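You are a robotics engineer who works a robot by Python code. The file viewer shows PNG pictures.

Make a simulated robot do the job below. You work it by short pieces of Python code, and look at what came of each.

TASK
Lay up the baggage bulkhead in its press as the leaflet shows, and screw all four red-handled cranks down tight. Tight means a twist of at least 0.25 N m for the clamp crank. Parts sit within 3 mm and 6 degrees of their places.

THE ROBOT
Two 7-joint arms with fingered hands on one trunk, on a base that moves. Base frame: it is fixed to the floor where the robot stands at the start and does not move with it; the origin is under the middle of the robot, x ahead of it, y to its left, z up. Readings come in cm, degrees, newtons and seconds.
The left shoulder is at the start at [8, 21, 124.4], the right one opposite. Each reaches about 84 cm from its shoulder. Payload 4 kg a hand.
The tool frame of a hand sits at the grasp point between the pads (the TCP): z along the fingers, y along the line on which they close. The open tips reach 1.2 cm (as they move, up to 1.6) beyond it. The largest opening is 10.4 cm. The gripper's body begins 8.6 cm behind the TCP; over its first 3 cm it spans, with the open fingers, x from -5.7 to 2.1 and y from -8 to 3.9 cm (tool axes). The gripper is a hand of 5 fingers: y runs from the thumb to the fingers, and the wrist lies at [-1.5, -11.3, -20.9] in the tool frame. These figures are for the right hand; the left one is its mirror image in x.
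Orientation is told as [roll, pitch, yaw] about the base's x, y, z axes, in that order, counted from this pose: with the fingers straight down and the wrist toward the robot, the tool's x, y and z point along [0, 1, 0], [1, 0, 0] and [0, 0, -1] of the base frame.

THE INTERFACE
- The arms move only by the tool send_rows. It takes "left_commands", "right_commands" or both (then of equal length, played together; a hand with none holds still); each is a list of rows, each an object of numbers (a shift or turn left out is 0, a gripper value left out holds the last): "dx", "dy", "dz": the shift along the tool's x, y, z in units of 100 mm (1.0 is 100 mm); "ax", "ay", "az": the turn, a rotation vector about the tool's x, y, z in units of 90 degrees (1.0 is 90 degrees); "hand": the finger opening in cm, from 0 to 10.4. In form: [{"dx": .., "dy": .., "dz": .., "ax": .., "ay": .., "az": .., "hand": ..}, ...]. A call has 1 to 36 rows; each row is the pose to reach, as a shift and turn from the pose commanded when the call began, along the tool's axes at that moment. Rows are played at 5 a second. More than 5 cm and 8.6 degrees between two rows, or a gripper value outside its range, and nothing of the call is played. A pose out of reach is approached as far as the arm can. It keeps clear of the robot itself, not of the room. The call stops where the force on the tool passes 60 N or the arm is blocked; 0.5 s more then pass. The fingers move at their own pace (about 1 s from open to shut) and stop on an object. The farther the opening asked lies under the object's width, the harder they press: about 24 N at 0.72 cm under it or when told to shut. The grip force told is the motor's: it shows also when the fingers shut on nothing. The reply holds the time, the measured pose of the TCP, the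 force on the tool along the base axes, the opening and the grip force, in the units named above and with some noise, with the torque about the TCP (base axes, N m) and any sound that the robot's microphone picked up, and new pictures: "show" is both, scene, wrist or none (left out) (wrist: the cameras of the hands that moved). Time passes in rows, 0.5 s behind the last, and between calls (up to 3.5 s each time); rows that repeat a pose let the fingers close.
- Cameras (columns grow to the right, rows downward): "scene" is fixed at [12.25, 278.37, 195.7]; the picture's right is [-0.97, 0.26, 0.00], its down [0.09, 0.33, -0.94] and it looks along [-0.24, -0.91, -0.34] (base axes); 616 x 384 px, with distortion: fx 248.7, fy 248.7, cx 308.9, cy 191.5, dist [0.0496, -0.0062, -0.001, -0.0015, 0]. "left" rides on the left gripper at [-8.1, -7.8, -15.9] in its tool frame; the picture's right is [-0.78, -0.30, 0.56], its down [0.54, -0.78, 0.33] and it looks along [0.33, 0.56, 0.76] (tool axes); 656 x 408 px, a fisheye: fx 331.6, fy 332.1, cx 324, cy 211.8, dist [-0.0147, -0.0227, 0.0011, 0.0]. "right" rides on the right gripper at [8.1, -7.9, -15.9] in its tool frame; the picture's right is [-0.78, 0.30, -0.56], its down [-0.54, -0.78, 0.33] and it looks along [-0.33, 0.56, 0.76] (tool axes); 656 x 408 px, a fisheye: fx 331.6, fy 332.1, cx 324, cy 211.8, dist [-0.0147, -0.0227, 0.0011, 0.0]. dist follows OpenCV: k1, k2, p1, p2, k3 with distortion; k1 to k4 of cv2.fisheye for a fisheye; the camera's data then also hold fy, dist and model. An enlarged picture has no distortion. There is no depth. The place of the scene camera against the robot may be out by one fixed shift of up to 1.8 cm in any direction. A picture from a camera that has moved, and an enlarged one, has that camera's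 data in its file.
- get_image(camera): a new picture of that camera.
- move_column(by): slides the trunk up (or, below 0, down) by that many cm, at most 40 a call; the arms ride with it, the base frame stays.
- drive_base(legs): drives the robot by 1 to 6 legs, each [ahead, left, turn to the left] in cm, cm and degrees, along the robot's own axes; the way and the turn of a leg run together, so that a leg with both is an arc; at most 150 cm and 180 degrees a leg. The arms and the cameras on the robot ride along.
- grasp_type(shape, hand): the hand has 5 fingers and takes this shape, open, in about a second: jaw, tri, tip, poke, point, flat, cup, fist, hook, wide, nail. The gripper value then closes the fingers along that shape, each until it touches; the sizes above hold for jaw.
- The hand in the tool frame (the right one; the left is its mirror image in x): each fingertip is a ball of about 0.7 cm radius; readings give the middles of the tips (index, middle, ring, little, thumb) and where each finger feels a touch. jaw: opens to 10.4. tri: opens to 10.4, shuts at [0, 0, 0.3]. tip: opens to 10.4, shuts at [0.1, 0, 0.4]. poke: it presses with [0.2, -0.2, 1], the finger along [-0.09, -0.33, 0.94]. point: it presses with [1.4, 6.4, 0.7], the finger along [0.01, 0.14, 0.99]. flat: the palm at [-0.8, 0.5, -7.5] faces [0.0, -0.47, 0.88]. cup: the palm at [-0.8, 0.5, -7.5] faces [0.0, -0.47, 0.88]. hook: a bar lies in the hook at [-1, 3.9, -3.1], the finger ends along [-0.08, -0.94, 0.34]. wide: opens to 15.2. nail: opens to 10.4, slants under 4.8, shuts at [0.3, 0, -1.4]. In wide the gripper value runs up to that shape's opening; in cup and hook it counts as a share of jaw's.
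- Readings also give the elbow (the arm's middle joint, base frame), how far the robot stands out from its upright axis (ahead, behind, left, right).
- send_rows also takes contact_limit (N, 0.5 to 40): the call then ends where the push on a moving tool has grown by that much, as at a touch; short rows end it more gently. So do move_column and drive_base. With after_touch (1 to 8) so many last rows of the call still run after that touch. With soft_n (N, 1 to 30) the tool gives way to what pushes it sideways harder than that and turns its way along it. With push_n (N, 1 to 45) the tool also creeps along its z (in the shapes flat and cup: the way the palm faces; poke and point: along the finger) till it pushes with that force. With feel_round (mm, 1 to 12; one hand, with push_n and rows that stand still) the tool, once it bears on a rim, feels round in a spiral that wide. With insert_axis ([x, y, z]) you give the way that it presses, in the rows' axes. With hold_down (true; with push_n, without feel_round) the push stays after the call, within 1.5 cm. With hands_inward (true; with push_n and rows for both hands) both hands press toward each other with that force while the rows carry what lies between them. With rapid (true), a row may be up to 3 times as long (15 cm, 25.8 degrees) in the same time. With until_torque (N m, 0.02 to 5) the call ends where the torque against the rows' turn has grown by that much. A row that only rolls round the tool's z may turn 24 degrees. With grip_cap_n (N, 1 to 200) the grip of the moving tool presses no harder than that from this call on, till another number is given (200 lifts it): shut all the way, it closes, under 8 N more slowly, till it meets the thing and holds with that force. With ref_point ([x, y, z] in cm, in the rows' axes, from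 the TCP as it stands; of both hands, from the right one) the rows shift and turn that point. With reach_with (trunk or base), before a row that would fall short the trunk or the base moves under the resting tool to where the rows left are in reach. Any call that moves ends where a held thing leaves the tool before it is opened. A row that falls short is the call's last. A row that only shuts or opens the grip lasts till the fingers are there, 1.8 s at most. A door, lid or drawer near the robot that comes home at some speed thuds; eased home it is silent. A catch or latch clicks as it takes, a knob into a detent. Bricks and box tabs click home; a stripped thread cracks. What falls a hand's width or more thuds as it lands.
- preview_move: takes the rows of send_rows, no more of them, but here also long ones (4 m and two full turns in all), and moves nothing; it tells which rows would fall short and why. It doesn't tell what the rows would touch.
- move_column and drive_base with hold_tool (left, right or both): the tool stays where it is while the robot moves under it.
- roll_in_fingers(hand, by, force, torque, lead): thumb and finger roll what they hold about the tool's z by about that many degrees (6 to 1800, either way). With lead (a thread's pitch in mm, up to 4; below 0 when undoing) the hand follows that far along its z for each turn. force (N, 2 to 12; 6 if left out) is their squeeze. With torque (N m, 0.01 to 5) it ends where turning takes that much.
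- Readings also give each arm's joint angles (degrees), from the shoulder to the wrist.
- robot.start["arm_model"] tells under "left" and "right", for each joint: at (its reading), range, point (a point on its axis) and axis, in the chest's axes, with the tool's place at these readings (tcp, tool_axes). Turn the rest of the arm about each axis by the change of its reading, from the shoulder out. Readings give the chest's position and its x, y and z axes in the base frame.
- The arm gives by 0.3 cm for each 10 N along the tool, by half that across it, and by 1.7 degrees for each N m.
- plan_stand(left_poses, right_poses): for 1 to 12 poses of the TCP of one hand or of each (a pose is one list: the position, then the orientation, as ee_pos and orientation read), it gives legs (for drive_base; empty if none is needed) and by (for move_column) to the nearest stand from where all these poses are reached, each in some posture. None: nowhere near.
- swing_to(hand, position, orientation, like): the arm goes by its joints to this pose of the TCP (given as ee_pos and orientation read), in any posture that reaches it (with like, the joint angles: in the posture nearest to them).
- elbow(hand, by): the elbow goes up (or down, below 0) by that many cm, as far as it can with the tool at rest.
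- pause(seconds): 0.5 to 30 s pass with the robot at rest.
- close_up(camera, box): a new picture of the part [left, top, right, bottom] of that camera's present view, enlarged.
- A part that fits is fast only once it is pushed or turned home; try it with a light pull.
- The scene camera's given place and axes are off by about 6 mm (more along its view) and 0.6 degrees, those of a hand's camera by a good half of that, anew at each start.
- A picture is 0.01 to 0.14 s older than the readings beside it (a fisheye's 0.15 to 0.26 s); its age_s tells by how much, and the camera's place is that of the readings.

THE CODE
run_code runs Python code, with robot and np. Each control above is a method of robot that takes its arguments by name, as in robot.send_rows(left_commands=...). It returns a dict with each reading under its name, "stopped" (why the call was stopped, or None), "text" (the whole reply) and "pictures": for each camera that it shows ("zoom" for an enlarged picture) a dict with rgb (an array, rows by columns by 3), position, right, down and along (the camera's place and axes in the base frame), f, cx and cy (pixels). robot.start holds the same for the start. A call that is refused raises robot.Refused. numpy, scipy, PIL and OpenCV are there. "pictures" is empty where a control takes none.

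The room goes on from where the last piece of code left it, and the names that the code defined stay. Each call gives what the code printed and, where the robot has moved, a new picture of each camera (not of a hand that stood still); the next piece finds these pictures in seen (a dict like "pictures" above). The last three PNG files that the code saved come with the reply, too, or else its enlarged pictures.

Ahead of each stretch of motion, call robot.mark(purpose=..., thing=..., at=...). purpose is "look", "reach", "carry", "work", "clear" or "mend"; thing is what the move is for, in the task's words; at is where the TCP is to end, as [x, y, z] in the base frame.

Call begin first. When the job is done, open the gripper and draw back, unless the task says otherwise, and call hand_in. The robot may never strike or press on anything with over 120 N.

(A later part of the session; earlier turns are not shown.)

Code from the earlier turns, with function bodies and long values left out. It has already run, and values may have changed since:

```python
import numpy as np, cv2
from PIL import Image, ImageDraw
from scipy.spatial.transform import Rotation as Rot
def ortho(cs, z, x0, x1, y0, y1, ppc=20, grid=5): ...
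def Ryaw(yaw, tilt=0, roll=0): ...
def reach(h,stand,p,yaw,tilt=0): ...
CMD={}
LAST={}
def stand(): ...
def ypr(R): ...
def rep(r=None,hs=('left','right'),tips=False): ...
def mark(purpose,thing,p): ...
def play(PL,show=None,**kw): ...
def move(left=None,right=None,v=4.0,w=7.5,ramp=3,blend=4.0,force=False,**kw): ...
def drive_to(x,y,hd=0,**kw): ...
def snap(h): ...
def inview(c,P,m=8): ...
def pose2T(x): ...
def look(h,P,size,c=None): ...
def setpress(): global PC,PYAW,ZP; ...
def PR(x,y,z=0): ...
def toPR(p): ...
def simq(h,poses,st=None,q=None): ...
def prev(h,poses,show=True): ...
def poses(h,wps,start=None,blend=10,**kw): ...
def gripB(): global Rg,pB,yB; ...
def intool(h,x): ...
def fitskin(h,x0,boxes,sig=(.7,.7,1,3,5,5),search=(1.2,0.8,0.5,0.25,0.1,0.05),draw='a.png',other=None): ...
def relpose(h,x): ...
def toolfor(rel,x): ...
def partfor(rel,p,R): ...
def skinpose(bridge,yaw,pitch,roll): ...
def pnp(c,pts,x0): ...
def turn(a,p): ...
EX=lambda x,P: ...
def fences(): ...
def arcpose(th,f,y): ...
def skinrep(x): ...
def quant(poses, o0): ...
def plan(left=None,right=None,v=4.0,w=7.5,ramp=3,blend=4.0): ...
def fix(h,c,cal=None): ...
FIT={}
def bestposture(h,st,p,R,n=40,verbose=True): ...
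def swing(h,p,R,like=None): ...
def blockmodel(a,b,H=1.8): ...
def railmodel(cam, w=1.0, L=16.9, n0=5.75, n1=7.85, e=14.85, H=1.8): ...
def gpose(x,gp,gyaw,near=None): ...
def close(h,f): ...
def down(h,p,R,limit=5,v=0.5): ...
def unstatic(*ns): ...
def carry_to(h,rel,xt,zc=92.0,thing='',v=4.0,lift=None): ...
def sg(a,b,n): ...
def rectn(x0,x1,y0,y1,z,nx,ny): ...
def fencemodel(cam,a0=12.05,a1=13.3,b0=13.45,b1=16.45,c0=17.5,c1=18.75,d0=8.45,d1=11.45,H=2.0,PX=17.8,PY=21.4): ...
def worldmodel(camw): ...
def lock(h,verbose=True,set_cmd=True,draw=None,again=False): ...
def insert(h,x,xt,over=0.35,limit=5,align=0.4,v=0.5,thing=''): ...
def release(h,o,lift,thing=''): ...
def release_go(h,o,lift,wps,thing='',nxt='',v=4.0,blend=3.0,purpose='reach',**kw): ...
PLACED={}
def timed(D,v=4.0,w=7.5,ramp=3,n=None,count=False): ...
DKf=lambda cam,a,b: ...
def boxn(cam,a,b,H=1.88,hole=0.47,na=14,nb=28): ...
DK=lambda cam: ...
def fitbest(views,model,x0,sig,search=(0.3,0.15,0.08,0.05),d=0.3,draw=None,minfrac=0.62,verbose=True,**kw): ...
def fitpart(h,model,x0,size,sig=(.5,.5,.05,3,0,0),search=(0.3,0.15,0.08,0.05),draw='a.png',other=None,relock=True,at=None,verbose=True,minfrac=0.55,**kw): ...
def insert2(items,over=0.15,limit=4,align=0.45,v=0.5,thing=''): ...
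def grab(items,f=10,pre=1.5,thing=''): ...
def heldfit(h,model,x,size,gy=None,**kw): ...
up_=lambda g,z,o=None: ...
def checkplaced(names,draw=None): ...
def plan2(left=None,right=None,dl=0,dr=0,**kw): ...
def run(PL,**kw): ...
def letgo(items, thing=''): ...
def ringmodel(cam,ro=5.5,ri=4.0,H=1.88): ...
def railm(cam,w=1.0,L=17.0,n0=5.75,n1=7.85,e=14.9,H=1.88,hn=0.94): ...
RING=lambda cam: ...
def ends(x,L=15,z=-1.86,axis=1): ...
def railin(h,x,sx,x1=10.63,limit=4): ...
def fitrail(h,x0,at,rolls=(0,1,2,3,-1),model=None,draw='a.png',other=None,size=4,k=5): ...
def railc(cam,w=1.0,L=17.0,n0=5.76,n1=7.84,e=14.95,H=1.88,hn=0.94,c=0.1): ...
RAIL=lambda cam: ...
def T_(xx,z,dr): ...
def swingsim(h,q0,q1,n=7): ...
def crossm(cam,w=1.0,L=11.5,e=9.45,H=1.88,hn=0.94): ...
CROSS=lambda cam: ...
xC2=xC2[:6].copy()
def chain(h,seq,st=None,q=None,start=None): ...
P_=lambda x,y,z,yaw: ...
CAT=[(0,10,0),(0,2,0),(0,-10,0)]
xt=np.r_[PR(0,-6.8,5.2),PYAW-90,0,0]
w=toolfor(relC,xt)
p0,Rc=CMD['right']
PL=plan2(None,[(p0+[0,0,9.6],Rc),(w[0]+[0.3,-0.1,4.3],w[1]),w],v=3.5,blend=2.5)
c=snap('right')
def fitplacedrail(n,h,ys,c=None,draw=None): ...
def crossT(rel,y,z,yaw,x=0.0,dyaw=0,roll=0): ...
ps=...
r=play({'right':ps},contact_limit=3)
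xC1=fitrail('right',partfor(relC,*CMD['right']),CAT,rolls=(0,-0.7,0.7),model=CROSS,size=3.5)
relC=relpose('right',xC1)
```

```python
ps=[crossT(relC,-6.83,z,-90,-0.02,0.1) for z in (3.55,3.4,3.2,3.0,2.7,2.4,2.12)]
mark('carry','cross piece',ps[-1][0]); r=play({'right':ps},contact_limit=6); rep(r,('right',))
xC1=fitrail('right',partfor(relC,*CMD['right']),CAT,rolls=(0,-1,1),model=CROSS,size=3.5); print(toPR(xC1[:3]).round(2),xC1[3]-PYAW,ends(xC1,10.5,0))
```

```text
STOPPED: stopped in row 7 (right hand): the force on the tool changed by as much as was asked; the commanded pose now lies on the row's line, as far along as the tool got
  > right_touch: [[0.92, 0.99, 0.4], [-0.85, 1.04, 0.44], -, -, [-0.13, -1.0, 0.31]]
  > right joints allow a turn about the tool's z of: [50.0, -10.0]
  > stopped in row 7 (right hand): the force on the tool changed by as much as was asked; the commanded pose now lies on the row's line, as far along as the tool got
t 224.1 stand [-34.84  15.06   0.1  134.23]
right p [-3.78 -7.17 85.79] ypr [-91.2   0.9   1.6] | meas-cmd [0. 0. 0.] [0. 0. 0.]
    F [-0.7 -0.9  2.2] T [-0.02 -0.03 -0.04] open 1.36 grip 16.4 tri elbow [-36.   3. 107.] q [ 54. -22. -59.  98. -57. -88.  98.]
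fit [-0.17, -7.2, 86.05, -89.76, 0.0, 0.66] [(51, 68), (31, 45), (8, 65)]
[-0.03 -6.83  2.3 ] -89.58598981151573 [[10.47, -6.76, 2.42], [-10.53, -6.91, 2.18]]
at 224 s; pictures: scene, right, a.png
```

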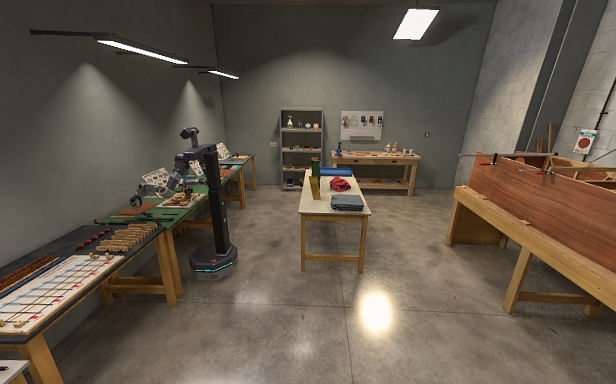

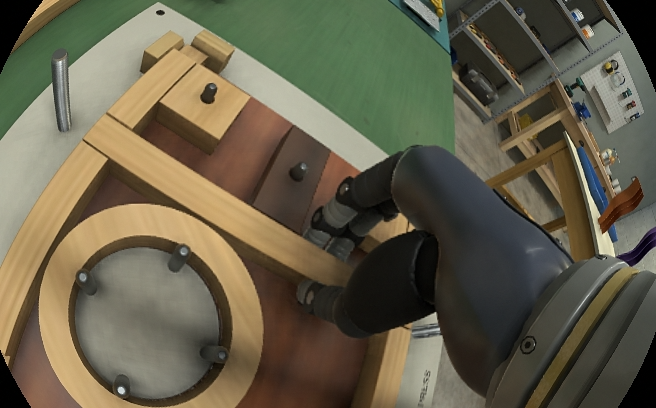

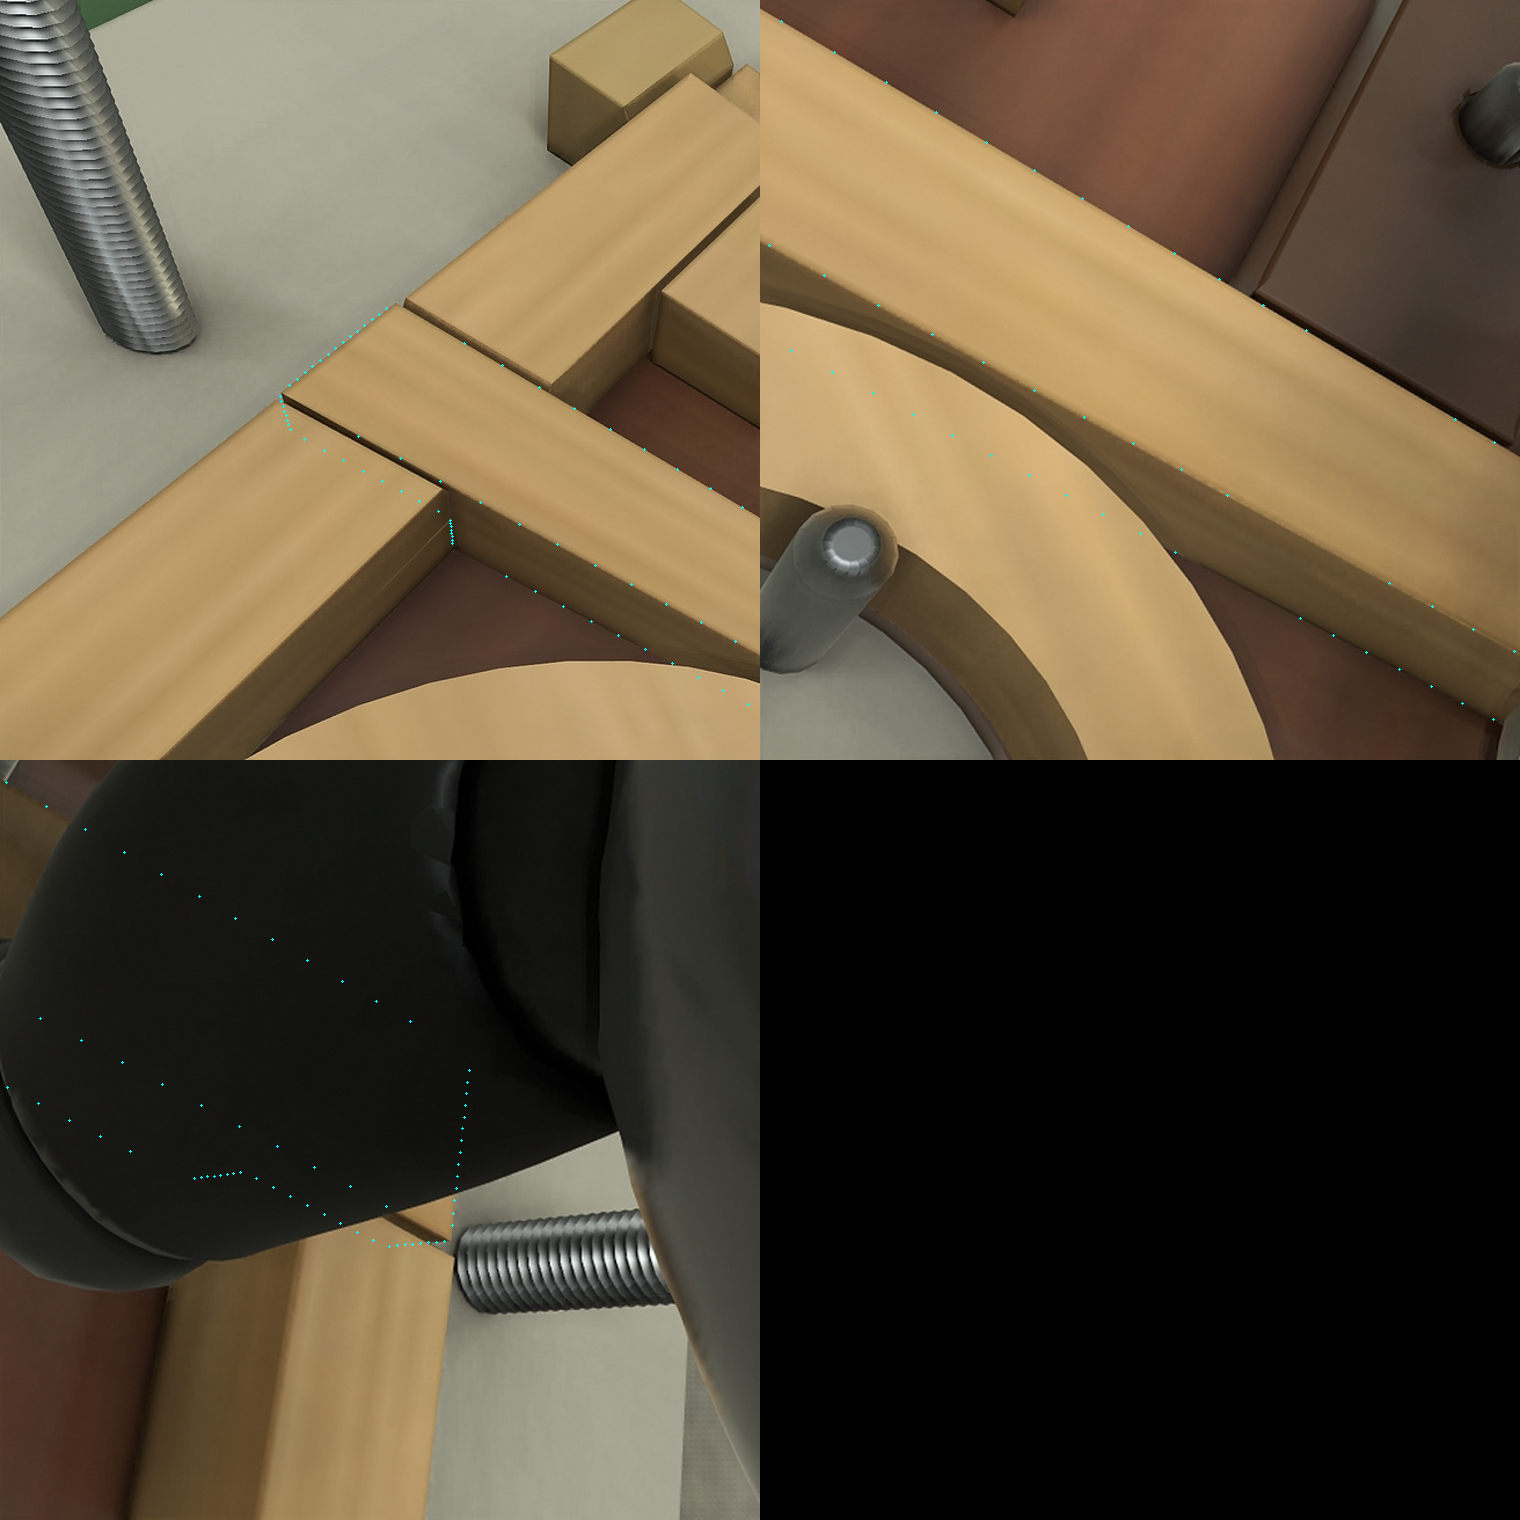

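```python
g=CMD['right']; PLACED['C1']=np.r_[PR(0,-6.82,2.28),PYAW-90,0,0]
hv=gpose(xC2,(0.1,-3.3,2.4),0)
wp=[up_(g,7,2.55),(np.array([5,-18,93.]),Ryaw(-50),2.75),(hv[0]+[-1.5,0,5],hv[1],2.75),(hv[0],hv[1],2.75)]
ps=poses('right',wp,v=4,blend=4); print(simq('right',ps)[::2].round()); ok=prev('right',ps)
if ok:
    letgo({'right':(g,2.0)},'cross piece'); mark('reach','cross piece',hv[0])
    r=move(right=wp,blend=4)
    xC2=fitpart('right',CROSS,xC2,3.5,(.3,.3,.03,1,0,0),at=CAT,draw='a.png',minfrac=0.45); print(relpose('right',xC2)[0].round(2))
```

```text
[[-36.   3. 107.  25.   0.  53. -23. -58. 100. -57. -90.  96.]
 [-35.   2. 106.  20.   0.  54. -20. -61. 110. -56. -95.  84.]
 [-34.   1. 106.  30.   0.  52. -16. -52. 112. -47. -85.  66.]
 [-32.  -1. 105.  36.   0.  54. -11. -44. 111. -34. -77.  46.]
 [-29.  -5. 104.  41.   0.  55.  -2. -42. 106. -20. -72.  31.]
 [-26. -10. 104.  47.   0.  54.  10. -43.  95.  -6. -68.  21.]
 [-21. -15. 106.  53.   0.  51.  23. -44.  82.  10. -62.  10.]
 [-16. -18. 109.  61.   0.  45.  36. -45.  63.  28. -53.  -6.]
 [-14. -18. 110.  50.   0.  41.  38. -45.  52.  32. -46.  -9.]
 [-14. -18. 110.  48.   0.  40.  39. -44.  50.  32. -45. -10.]]
['every row is in reach']
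  > right joints allow a turn about the tool's z of: [90.0, -50.0]
t 230.5 stand [-34.84  15.06   0.1  134.18]
right p [ 27.09 -19.5   86.3 ] ypr [ 0.1 -0.  -0.4] | meas-cmd [ 0.18 -0.02  0.05] [-0.4 -0.   0.1]
    F [0.9 0.2 0.8] T [ 0.01 -0.02  0.03] open 2.49 grip 0.0 tri elbow [-15. -19. 110.] q [ 40.  38. -45.  51.  31. -45.  -8.]
fit [26.84, -15.97, 83.86, 0.07, 0.0, 0.0] inliers [(64, 70), (37, 46), (8, 63)]
[ 0.12 -3.42  2.31]
at 231 s; pictures: scene, right, a.png
```

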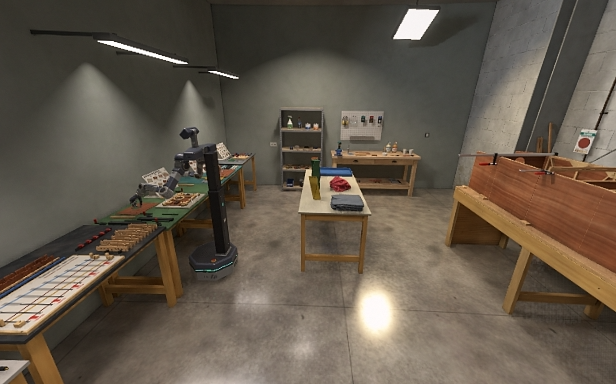

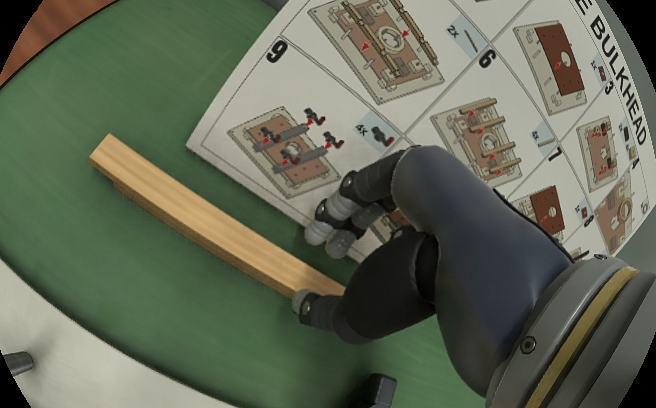

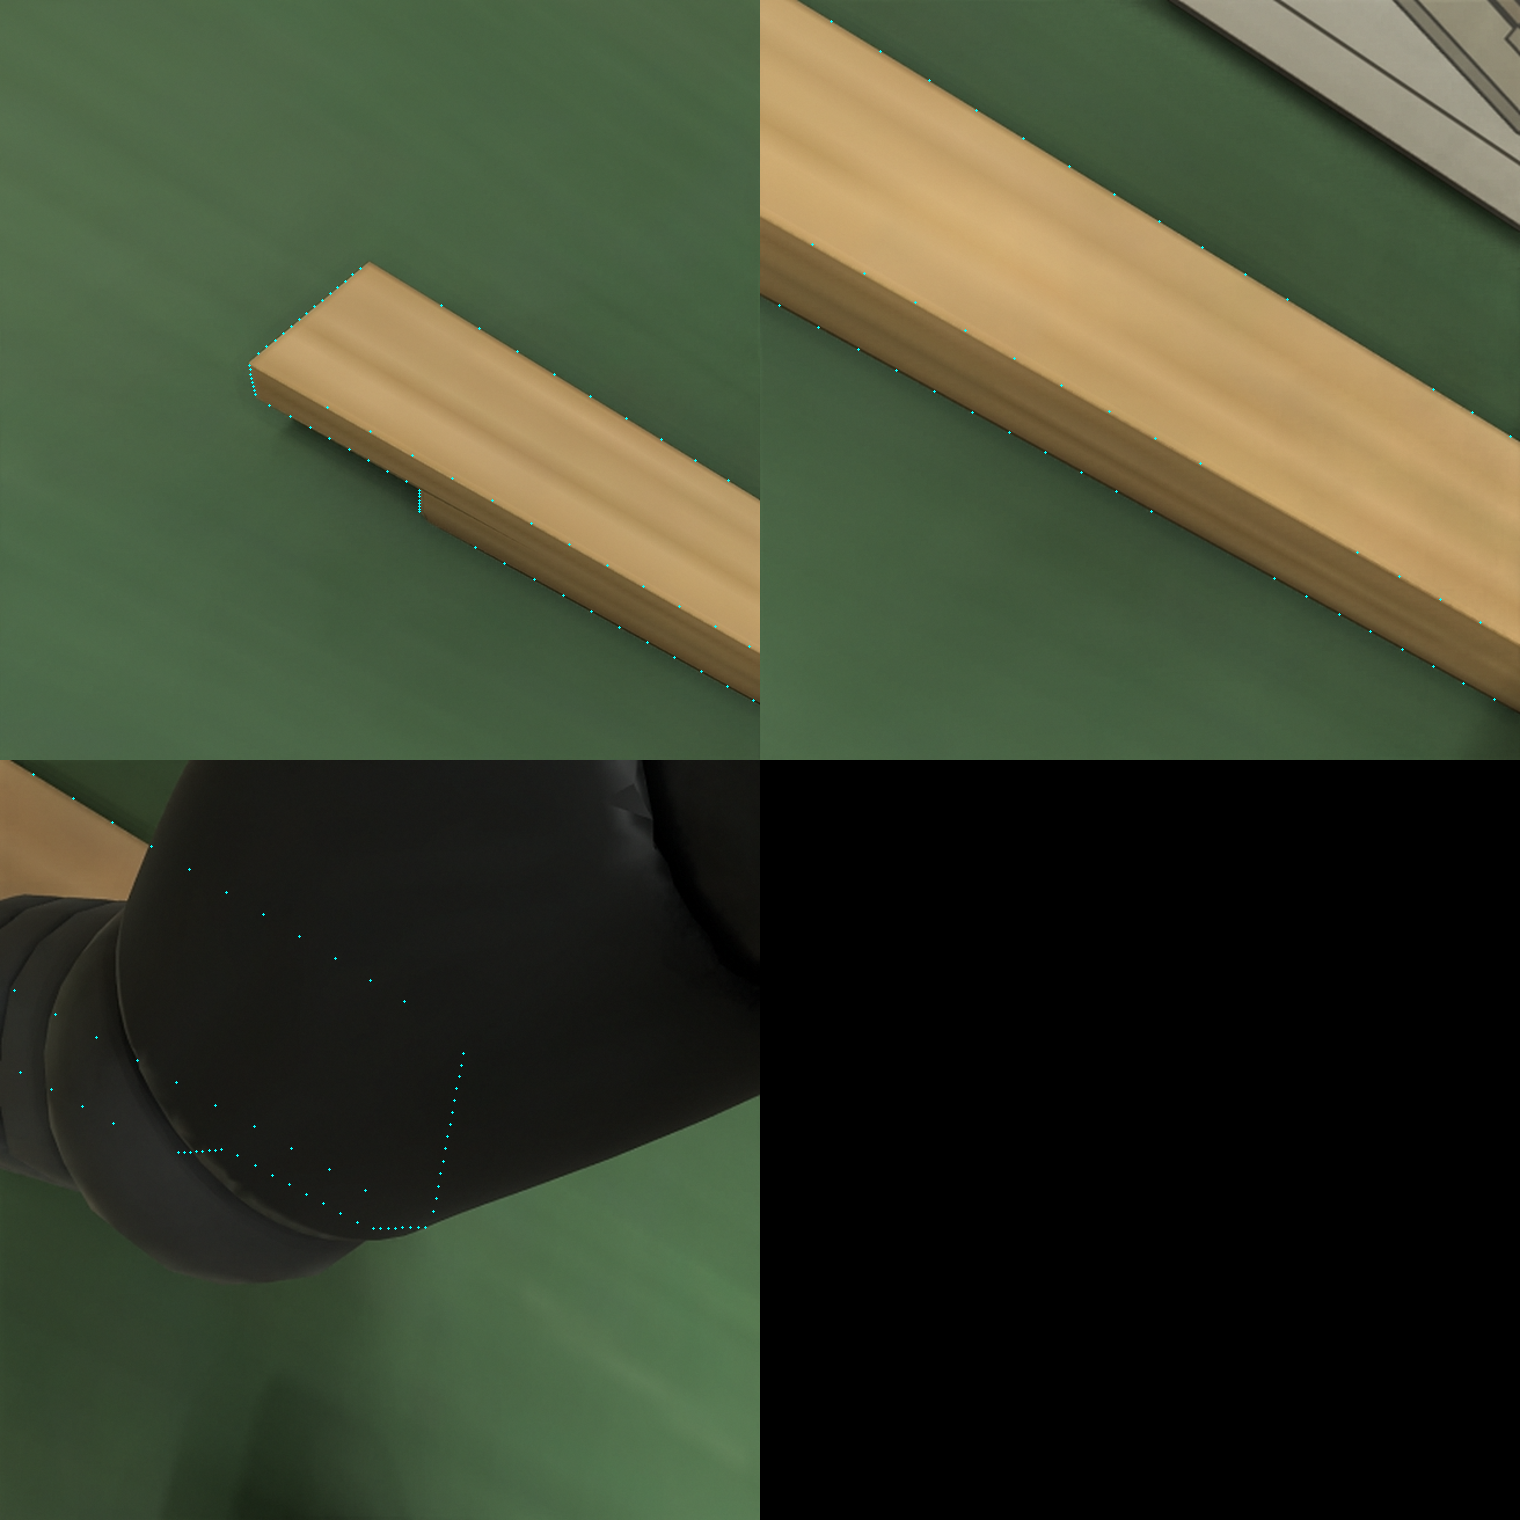

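```python
r=grab({'right':gpose(xC2,(0.1,-3.33,-0.2),0)},f=16,thing='cross piece')
xC2,relC=heldfit('right',CROSS,xC2,3.5,sig=(.3,.3,.05,3,1,.2),draw=None,at=CAT,minfrac=0.45)
def droop(rel,dyaw,droll):
    Q=Rot.from_euler('xyz',[droll,0,dyaw],degrees=True).as_matrix(); return (rel[0],Q@rel[1])
relC=droop(relC,-1.5,1.5)
xt=np.r_[PR(0,16.15,5.0),PYAW+90,0,0]; w=toolfor(relC,xt); p0,Rc=CMD['right']
PL=plan2(None,[(p0+[-0.5,0,9.6],Rc),(w[0]+[0.3,-0.1,4.5],w[1]),w],v=3.8,blend=2.5)
for q in PL['right'][::2]:
    xx=partfor(relC,q[0],q[1]); p,Q=pose2T(xx); print((p+Q@[0,11.5,-1.9]).round(1),(p+Q@[0,-11.5,-1.9]).round(1))
mark('carry','cross piece',w[0]); r=run(PL)
xC2=fitrail('right',partfor(relC,*CMD['right']),CAT,rolls=(0,-1,1),model=CROSS,size=3.5); relC=relpose('right',xC2); print(relC[0].round(2),ypr(relC[1]),toPR(xC2[:3]).round(2),xC2[3]-PYAW,ends(xC2,10.5,-0.92))
checkplaced(['S3','S4','D1'])
```

```text
> right joints allow a turn about the tool's z of: [80.0, -40.0]
t 231.9 stand [-34.84  15.06   0.1  134.18]
right p [ 26.89 -19.34  83.65] ypr [ 0.1 -0.1  0.1] | meas-cmd [-0.06 -0.04 -0.01] [0.1 0.1 0. ]
    F [ 0.9 -0.3  0.4] T [-0.01 -0.01  0.01] open 2.49 grip 0.0 tri elbow [-14. -18. 110.] q [ 38.  38. -44.  46.  33. -40. -11.]
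  > left_mean force: [0.18, -0.01, -0.13]
  > right_mean force: [-0.02, -0.18, 0.42]
  > right_touch: [[0.92, 0.98, 0.38], [-0.84, 1.02, 0.42], -, -, [0.01, -1.02, 0.35]]
  > right joints allow a turn about the tool's z of: [80.0, -40.0]
t 233.2 stand [-34.84  15.06   0.1  134.18]
right p [ 26.88 -19.35  83.65] ypr [ 0.1 -0.1 -0. ] | meas-cmd [-0.07 -0.05 -0.01] [-0.   0.1  0. ]
    F [-0.6 -0.4  0.8] T [-0.01  0.03 -0.01] open 1.44 grip 16.3 tri elbow [-14. -18. 110.] q [ 38.  38. -44.  46.  33. -40. -11.]
    tips [[0.9, 1.47, 0.42], [-0.81, 1.34, 0.37], [-2.46, -0.68, -6.02], [-3.66, -0.78, -6.75], [0.05, -1.53, 0.27]]
fit [26.72, -16.13, 83.83, 0.1, -0.52, -0.25] inliers [(68, 68), (45, 47), (23, 66)]
   rel [ 0.   -3.21 -0.26] [-0.05 -0.64  0.41]
[26.3 -4.7 82.7] [ 26.9 -27.7  83.5]
[25.9 -4.7 89. ] [ 26.6 -27.7  89.7]
[19.4 -0.1 91.1] [ 25.  -22.4  91.8]
[12.   4.4 91.1] [ 23.2 -15.7  91.7]
[ 5.1  8.  91.2] [21.1 -8.6 91.6]
[-1.1 10.9 91.2] [18.6 -1.  91.5]
[-6.4 13.4 91.3] [15.6  6.8 91.4]
[-10.9  15.5  90.9] [12.1 14.8 90.9]
[-11.5  15.8  87.5] [11.5 15.7 87.5]
[-11.6  15.8  86.9] [11.4 15.7 86.9]
  > right_touch: [[0.87, 1.02, 0.46], [-0.8, 1.01, 0.34], -, -, [-0.03, -1.08, 0.34]]
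  > right joints allow a turn about the tool's z of: [190.0, -140.0]
t 238.1 stand [-34.84  15.06   0.1  134.16]
right p [ 3.38 15.72 88.57] ypr [88.2 -0.8  1.9] | meas-cmd [ 0.25 -0.05  0.07] [-0.2 -0.  -0.1]
    F [-0.9  0.1 -0.3] T [0.02 0.02 0.03] open 1.35 grip 16.1 tri elbow [-19. -14. 107.] q [ 33.  24. -71.  84.  53. -72. -55.]
fit [0.03, 15.89, 88.9, 88.74, 0.72, 1.21] [(65, 65), (44, 45), (23, 65)]
[ 0.03 -3.15 -0.25] [-0.61  0.04  0.7 ] [ 0.1  16.27  5.15] 88.91518351611461 [[-10.42, 16.46, 4.45], [10.57, 16.05, 4.01]]
S3 [-7.17 12.82  2.26] yaw -0.09 frac 0.88 1
S4 [ 7.05 12.71  2.51] yaw 0.17 frac 0.69 1
D1 [ 0.   11.39  2.13] yaw -0.5 frac 0.58 1
at 238 s; pictures: scene, right, a.png
```

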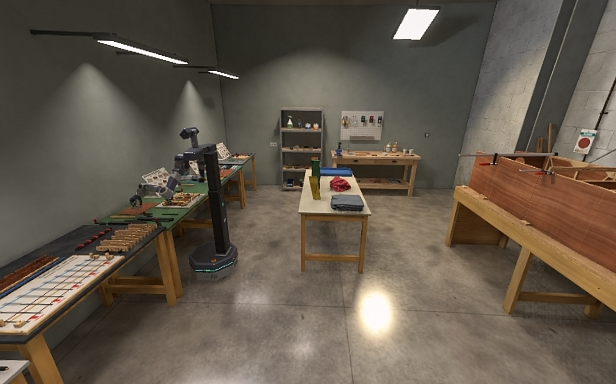

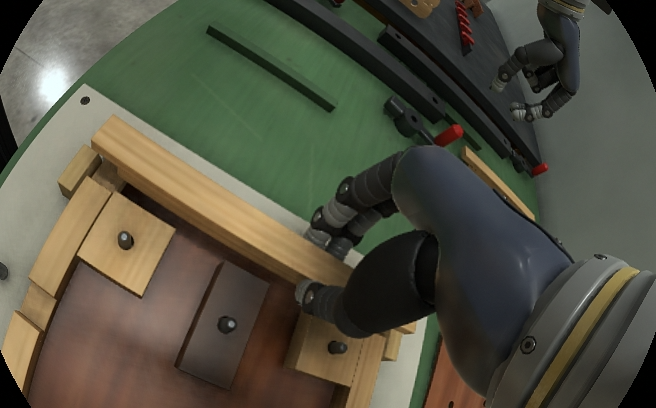

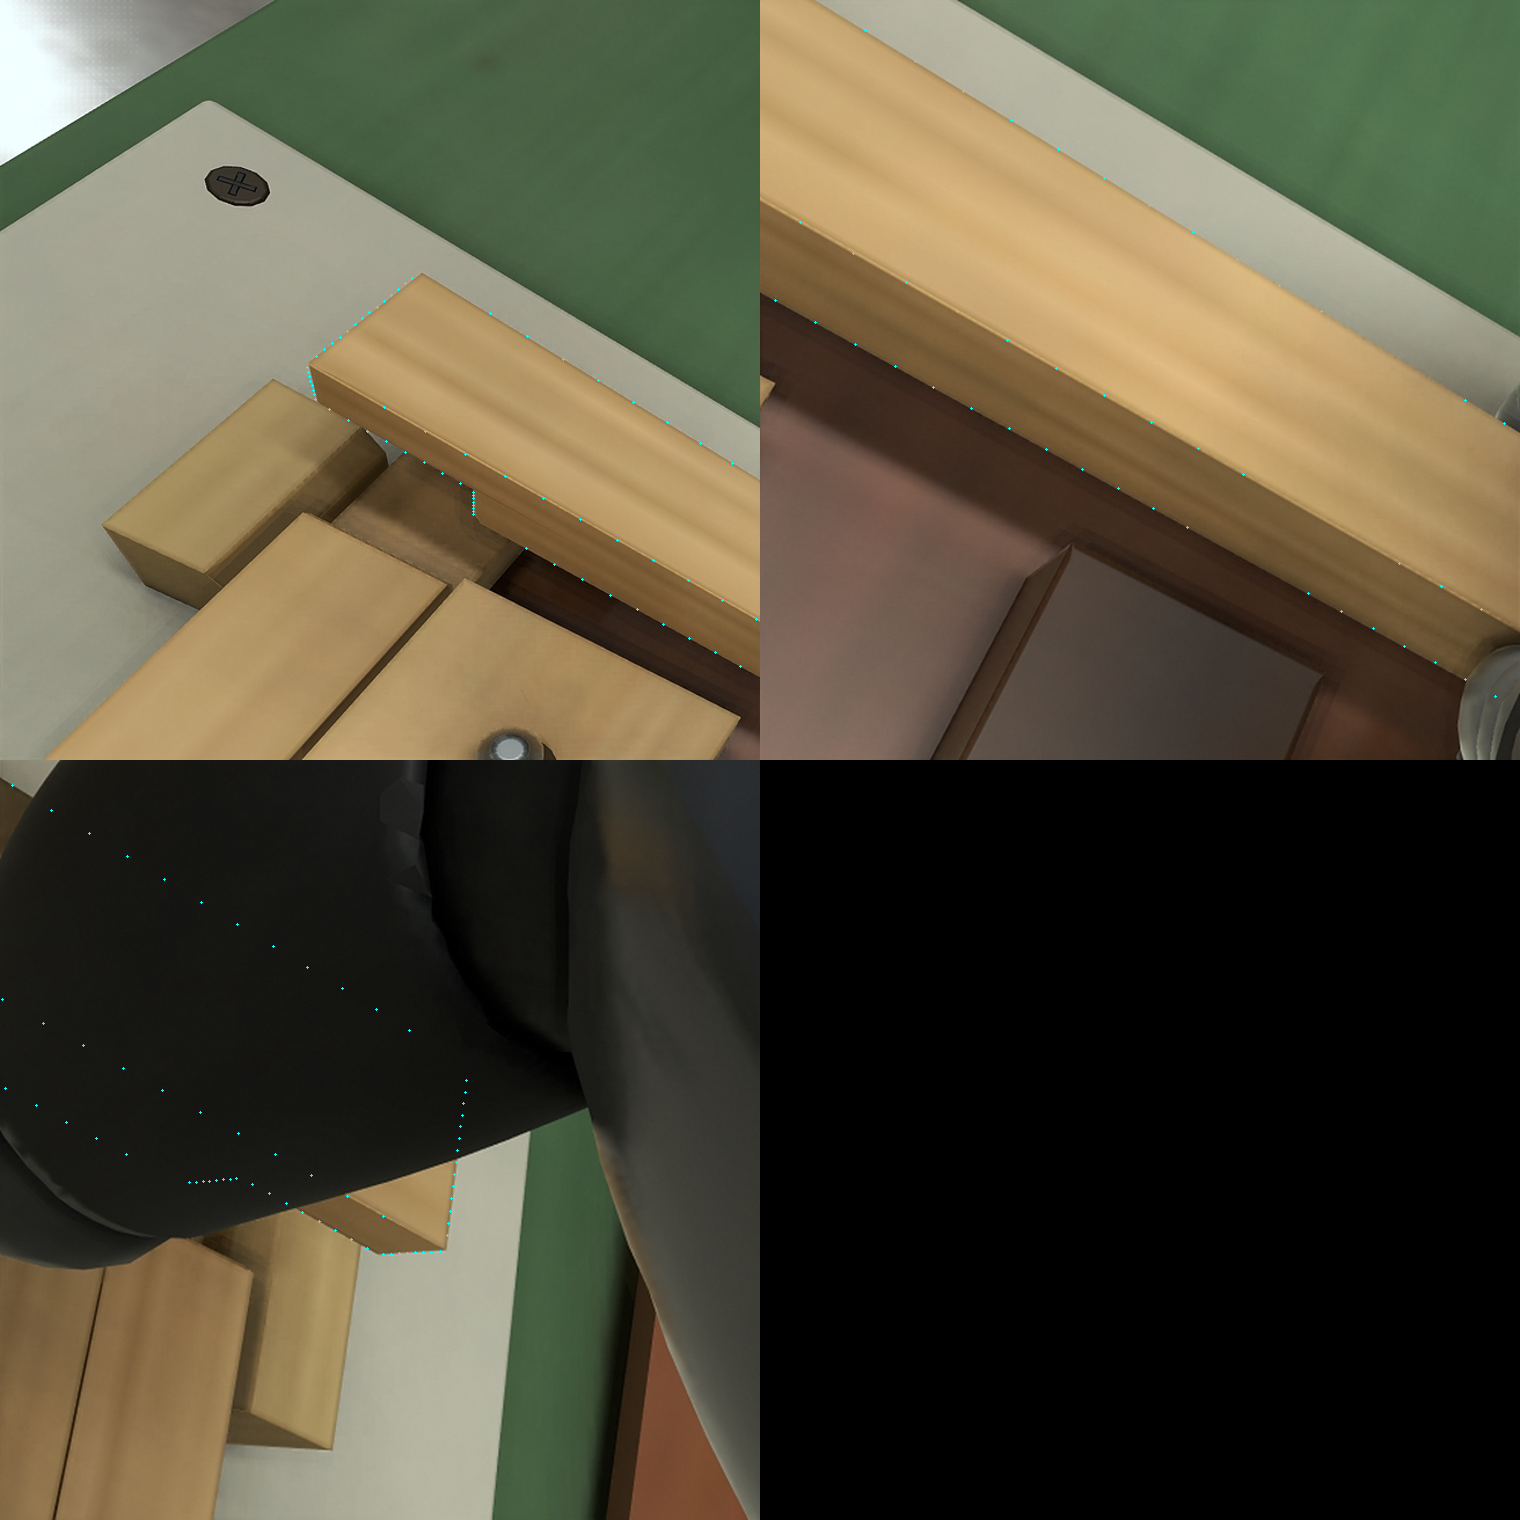

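```python
ps=[crossT(relC,16.2,4.95,90,0,-0.3,0.3)]+[crossT(relC,y,z,90,-0.01) for y,z in ((16.17,4.7),(16.17,4.45),(16.16,4.2),(16.13,4.0),(16.04,3.7),(16.02,3.4),(16.02,3.1),(16.02,2.75),(16.02,2.4),(16.02,2.12))]
mark('carry','cross piece',ps[-1][0]); r=play({'right':ps},contact_limit=5); rep(r,('right',))
xC2=fitrail('right',partfor(relC,*CMD['right']),CAT,rolls=(0,-1,1),model=CROSS,size=3.5); print(toPR(xC2[:3]).round(2),xC2[3]-PYAW,ends(xC2,10.5,0))
```

```text
> right_touch: [[0.86, 0.99, 0.41], [-0.83, 0.94, 0.38], -, -, [-0.02, -0.97, 0.24]]
  > right joints allow a turn about the tool's z of: [70.0, -140.0]
t 240.6 stand [-34.84  15.06   0.1  134.18]
right p [ 3.26 15.67 85.84] ypr [89.2  0.3  0.8] | meas-cmd [ 0.19 -0.    0.21] [ 0.3  0.1 -0. ]
    F [ 0.4 -0.1  4. ] T [-0.    0.01  0.  ] open 1.35 grip 16.3 tri elbow [-20. -14. 106.] q [ 34.  22. -71.  80.  53. -68. -61.]
fit [-0.03, 15.61, 86.05, 89.71, 0.67, 0.32] [(40, 68), (37, 46), (12, 66)]
[ 0.04 15.98  2.3 ] 89.8867517046332 [[-10.46, 16.0, 2.35], [10.54, 15.96, 2.24]]
at 241 s; pictures: scene, right, a.png
```

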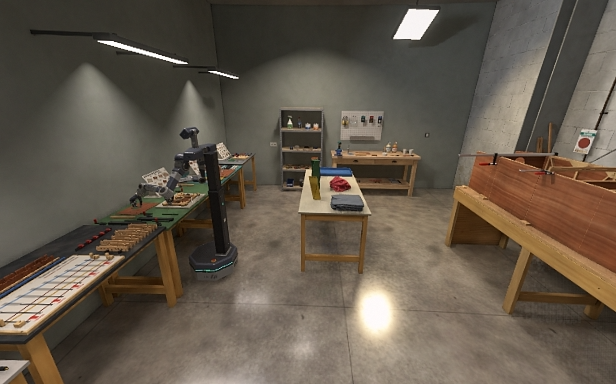

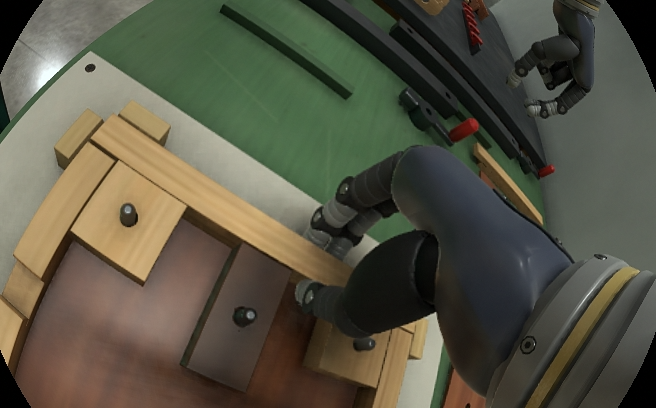

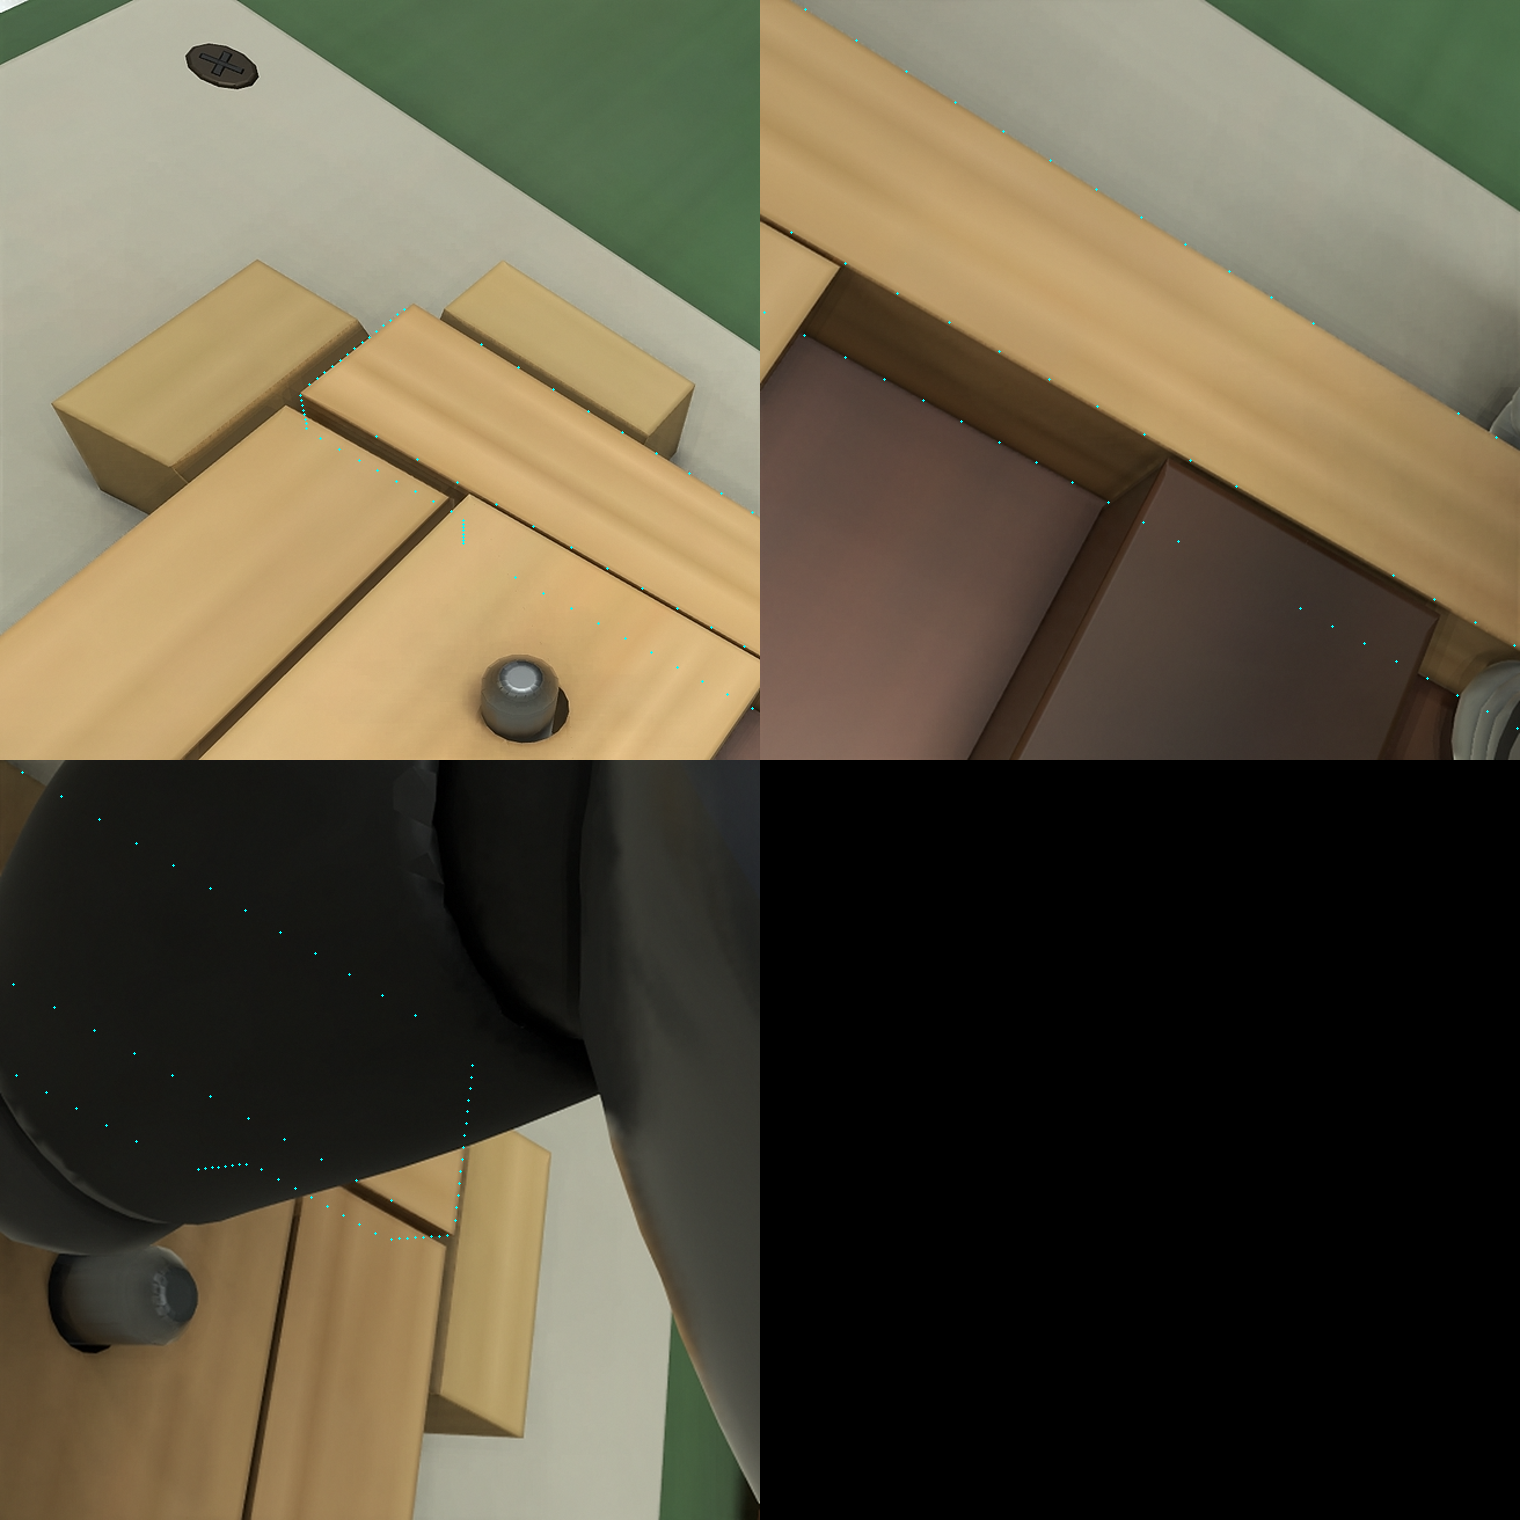

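```python
PLACED['C2']=np.r_[PR(0,15.98,2.28),PYAW+90,0,0]
g=CMD['right']; st0=stand()
for st in [(-30,-15,0,134.2),(-33,-10,0,130),(-30,-6,0,130),(-36,-10,0,125.2),(-28,-4,0,134.2),(-26,-4,0,130)]:
    D=np.array([st[0]-st0[0],st[1]-st0[1],st[3]-st0[3]]); print(st)
    q,s_=chain('right',[('pre',[up_(g,7),(np.array([8,-8,95.]),Ryaw(20)),(np.array([18,-52,93.])-D,Ryaw(-80))])])
    chain('right',[('C3',[P_(22.7,-57,87,-90),P_(22.7,-57,83.6,-90)]),('cR',[P_(22.7,-57,92,-90),P_(-3.3,-16.4,92,-90),P_(-3.3,-16.4,86,-90)]),('out',[P_(-3.3,-16.4,94,-90),P_(5,-35,95,0)])],st,q,(s_[0]+D,s_[1]))
for st in [(-25,18,0,125.2),(-25,18,0,130),(-24,14,0,130)]:
    print(st)
    for yaw in (-90,90):
        m,q=reach('left',st,np.array([30.4,45.7,83.6]),yaw); print('  C4',yaw,m,np.degrees(q).round())
        if m>0: chain('left',[('cML',[P_(30.4,45.7,93,yaw),P_(-3.7,6.4,93,yaw),P_(-3.7,6.4,86,yaw)]),('skin',[P_(-3.7,6.4,93,yaw),P_(43,24.3,90,0),P_(43,24.3,83,0)]),('place',[P_(43,24.3,93,0),P_(9.5,1,93,0),P_(9.5,1,86.5,0)])],st,q,P_(30.4,45.7,83.6,yaw))
```

```text
(-30, -15, 0, 134.2)
    pre minmargin 18.0 err 0.0 min elbow z 104.0 [-19. -16. 107.  18.   0.  46.  28. -55.  83. -15. -97.  83.]
    C3 minmargin 20.0 err 0.0 min elbow z 107.0 [ -8. -47. 110.  35.   0.  34.  38. -49.  47.  -9. -80.  99.]
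    cR minmargin 0.0 err 0.6 min elbow z 104.0 [ -27.  -25.  107.    0.    0. -107.   25.   67.   76.  -51. -112.  129.]
    out minmargin 0.0 err 2.1 min elbow z 104.0 [-21. -63. 120.   6.   0. -96. -60.  46. 125.   4. -62.  71.]
(-33, -10, 0, 130)
    pre minmargin 18.0 err 0.0 min elbow z 104.0 [-16. -18. 109.  18.   0.  44.  36. -46.  78. -11. -97.  76.]
    C3 minmargin 20.0 err 0.0 min elbow z 105.0 [ -9. -43. 108.  37.   0.  33.  46. -42.  41.  -8. -78.  91.]
    cR minmargin 0.0 err 0.0 min elbow z 100.0 [ -30.  -21.  102.    0.    0. -107.   24.   73.   89.  -56. -114.  114.]
    out minmargin 0.0 err 0.7 min elbow z 100.0 [-28. -57. 115.   8.   0. -86. -58.  63. 125.  23. -61.  47.]
(-30, -6, 0, 130)
    pre minmargin 21.0 err 0.0 min elbow z 104.0 [-19. -19. 108.  21.   0.  53.  33. -47.  83. -11. -94.  70.]
    C3 minmargin 22.0 err 0.0 min elbow z 105.0 [ -8. -41. 107.  38.   0.  41.  43. -43.  46.  -9. -77.  86.]
    cR minmargin 0.0 err 3.1 min elbow z 100.0 [ -27.  -18.  102.    0.    3. -107.   20.   76.   91.  -54. -115.  111.]
    out minmargin 0.0 err 3.9 min elbow z 100.0 [-32. -52. 117.   3.   0. -72. -63.  59. 127.  29. -54.  36.]
(-36, -10, 0, 125.2)
    pre minmargin 14.0 err 0.0 min elbow z 104.0 [ -12.  -19.  112.   14.    0.   39.   44.  -42.   75.   -8. -101.   75.]
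    C3 minmargin 15.0 err 0.0 min elbow z 103.0 [ -9. -43. 106.  33.   0.  29.  52. -39.  38.  -7. -82.  88.]
    cR minmargin 0.0 err 0.0 min elbow z 97.0 [ -32.  -15.  100.    4.    0.  -99.   34.   74.   91.  -70. -111.  102.]
    out minmargin 0.0 err 0.0 min elbow z 95.0 [-25. -23.  96.  20.   0. -55.  16.  76. 125.  -0. -95. -26.]
(-28, -4, 0, 134.2)
    pre minmargin 28.0 err 0.0 min elbow z 104.0 [-21. -18. 107.  29.   0.  59.  28. -49.  80. -13. -86.  69.]
    C3 minmargin 30.0 err 0.0 min elbow z 108.0 [ -7. -39. 111.  38.   0.  44.  41. -45.  40. -10. -69.  87.]
    cR minmargin 9.0 err 0.0 min elbow z 104.0 [-33. -16. 108.  16.   0.  41. -29. -65.  96. -60. -99. 113.]
    out minmargin 7.0 err 0.0 min elbow z 107.0 [-32. -24. 107.  25.   0.   1. -20.  31. 122.  27. -71. -28.]
(-26, -4, 0, 130)
    pre minmargin 22.0 err 0.0 min elbow z 104.0 [-22. -18. 107.  22.   0.  62.  28. -49.  89. -13. -93.  64.]
    C3 minmargin 23.0 err 0.0 min elbow z 103.0 [ -8. -39. 105.  38.   0.  50.  38. -45.  56. -11. -77.  82.]
    cR minmargin 4.0 err 0.0 min elbow z 100.0 [ -33.  -16.  105.   11.    0.   37.  -33.  -64.  105.  -64. -104.  109.]
    out minmargin 1.0 err 0.0 min elbow z 102.0 [-30. -23. 102.  17.   0.   3. -20.  34. 130.  30. -80. -28.]
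(-25, 18, 0, 125.2)
  C4 -90 20 [  27.   52.  -21.   34.   52.  -95. -105.]
    cML minmargin 4.0 err 0.0 min elbow z 95.0 [-18.  41.  95.  37.   0.  -8.   1. -47. 109.  21. -78. -33.]
    skin minmargin 26.0 err 0.0 min elbow z 95.0 [  4.  38. 104.  39.   0.  -6.  48. -24.  41.   1. -53.  28.]
    place minmargin 12.0 err 0.0 min elbow z 99.0 [ -6.  31.  99.  20.   0. -41.  30. -39.  80. -18. -95.  74.]
  C4 90 23 [-18.  38.  24.  58. -52. -92.  86.]
    cML minmargin 0.0 err 0.9 min elbow z 100.0 [ -26.   17.  107.    0.    0. -107.   54.   72.   63.  -75. -115.  134.]
    skin minmargin 0.0 err 0.8 min elbow z 106.0 [  2.  23. 108.  39.   0. -36.  57.  67.  41. -50. -42.  -3.]
    place minmargin 0.0 err 0.0 min elbow z 102.0 [ -24.   22.  102.    0.    0. -107.   40.   65.   80.  -61.  -71.   46.]
(-25, 18, 0, 130)
  C4 -90 21 [  23.   53.  -13.   23.   46.  -88. -113.]
    cML minmargin 8.0 err 0.0 min elbow z 100.0 [-20.  41. 100.  45.   0. -13.  -3. -41. 102.  21. -70. -39.]
    skin minmargin 28.0 err 0.0 min elbow z 100.0 [  4.  36. 109.  28.   0. -10.  48. -19.  30.  -3. -43.  28.]
    place minmargin 20.0 err 0.0 min elbow z 102.0 [ -8.  32. 102.  28.   0. -45.  26. -34.  74. -21. -87.  76.]
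  C4 90 29 [-15.  37.  20.  50. -49. -86.  93.]
    cML minmargin 0.0 err 0.3 min elbow z 103.0 [ -25.   17.  111.    2.    0. -105.   51.   73.   56.  -72. -109.  140.]
    skin minmargin 0.0 err 0.0 min elbow z 107.0 [  2.  26. 111.  28.   0. -30.  53.  57.  30. -48. -36.   5.]
    place minmargin 2.0 err 0.0 min elbow z 105.0 [ -23.   24.  105.    2.    0. -105.   35.   62.   74.  -59.  -67.   53.]
(-24, 14, 0, 130)
  C4 -90 16 [  27.   55.  -12.   18.   44.  -90. -118.]
    cML minmargin 3.0 err 0.0 min elbow z 100.0 [-25.  37. 101.  39.   0.  -5. -14. -38. 108.  20. -73. -51.]
    skin minmargin 29.0 err 0.0 min elbow z 100.0 [  3.  35. 107.  37.   0.  -3.  43. -22.  39.   1. -46.  23.]
    place minmargin 19.0 err 0.0 min elbow z 101.0 [ -8.  31. 101.  27.   0. -36.  19. -40.  83. -23. -88.  74.]
  C4 90 30 [-11.  34.  20.  54. -48. -85.  88.]
    cML minmargin 0.0 err 2.5 min elbow z 102.0 [ -23.   17.  107.    0.    1. -107.   42.   66.   64.  -61. -115.  138.]
    skin minmargin 0.0 err 2.3 min elbow z 105.0 [  2.  23. 109.  37.   0. -29.  49.  54.  39. -36. -40.  -4.]
    place minmargin 0.0 err 0.0 min elbow z 102.0 [ -21.   25.  102.    0.    0. -107.   23.   55.   83.  -48.  -74.   54.]
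at 241 s; pictures: none, as the robot has not moved
```

```python
letgo({'right':(g,2.0)},'cross piece')
st=(-28,-4); D=np.array([st[0]-st0[0],st[1]-st0[1],0]); tgt=np.array([22.5,-56.5,91.5])
mark('reach','cross piece',tgt)
r=move(right=[up_(g,7.5,2.55),(np.array([9,-8,94.5]),Ryaw(10),3.0),(tgt-D,Ryaw(-88),3.0)],v=4.2,w=8,blend=4)
r=drive_to(*st,0)
c=lock('right'); Image.fromarray(c['rgb']).resize((1312,816)).save('a.png')
vs=[look('right',[xx,-57,83.85],7,c) for xx in (33,22)]; ortho(vs,83.85,10,42,-66,-46,ppc=30).save('b.png')
```

```text
> right joints allow a turn about the tool's z of: [50.0, -140.0]
t 248.6 stand [-34.84  15.06   0.1  134.16]
right p [ 15.92 -37.49  91.44] ypr [-87.8   0.1   0.2] | meas-cmd [ 0.26 -0.05 -0.06] [-0.1 -0.2  0.2]
    F [-0.1 -0.1  0.1] T [0.01 0.   0.01] open 2.94 grip 0.1 tri elbow [-15. -20. 110.] q [ 47.  40. -41.  59. -11. -81.  78.]
t 250.8 stand [-27.84  -4.04   0.   134.23]
left p [25.04 24.5  94.86] ypr [-0.1  0.1 -0.3] | meas-cmd [0. 0. 0.] [0. 0. 0.]
    F [-0.6 -0.5 -0.6] T [-0.01 -0.03  0.  ] open 2.86 grip 0.1 tri elbow [-14.  39. 115.] q [ 70.  50. -91.  90.  34. -55.  26.]
right p [ 22.85 -56.92  91.41] ypr [-87.8   0.1   0.2] | meas-cmd [0. 0. 0.] [0. 0. 0.]
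    F [-0.5  0.3  0. ] T [ 0.01 -0.01  0.01] open 2.94 grip 0.1 tri elbow [ -9. -40. 110.] q [ 47.  40. -41.  59. -11. -81.  78.]
lock right None err [0. 0. 0. 0. 0. 0.]
   actual-cmd [ 0.04  0.25 -0.04] [0.05 0.06 0.04]
at 251 s; pictures: scene, right, left, a.png, b.png
```

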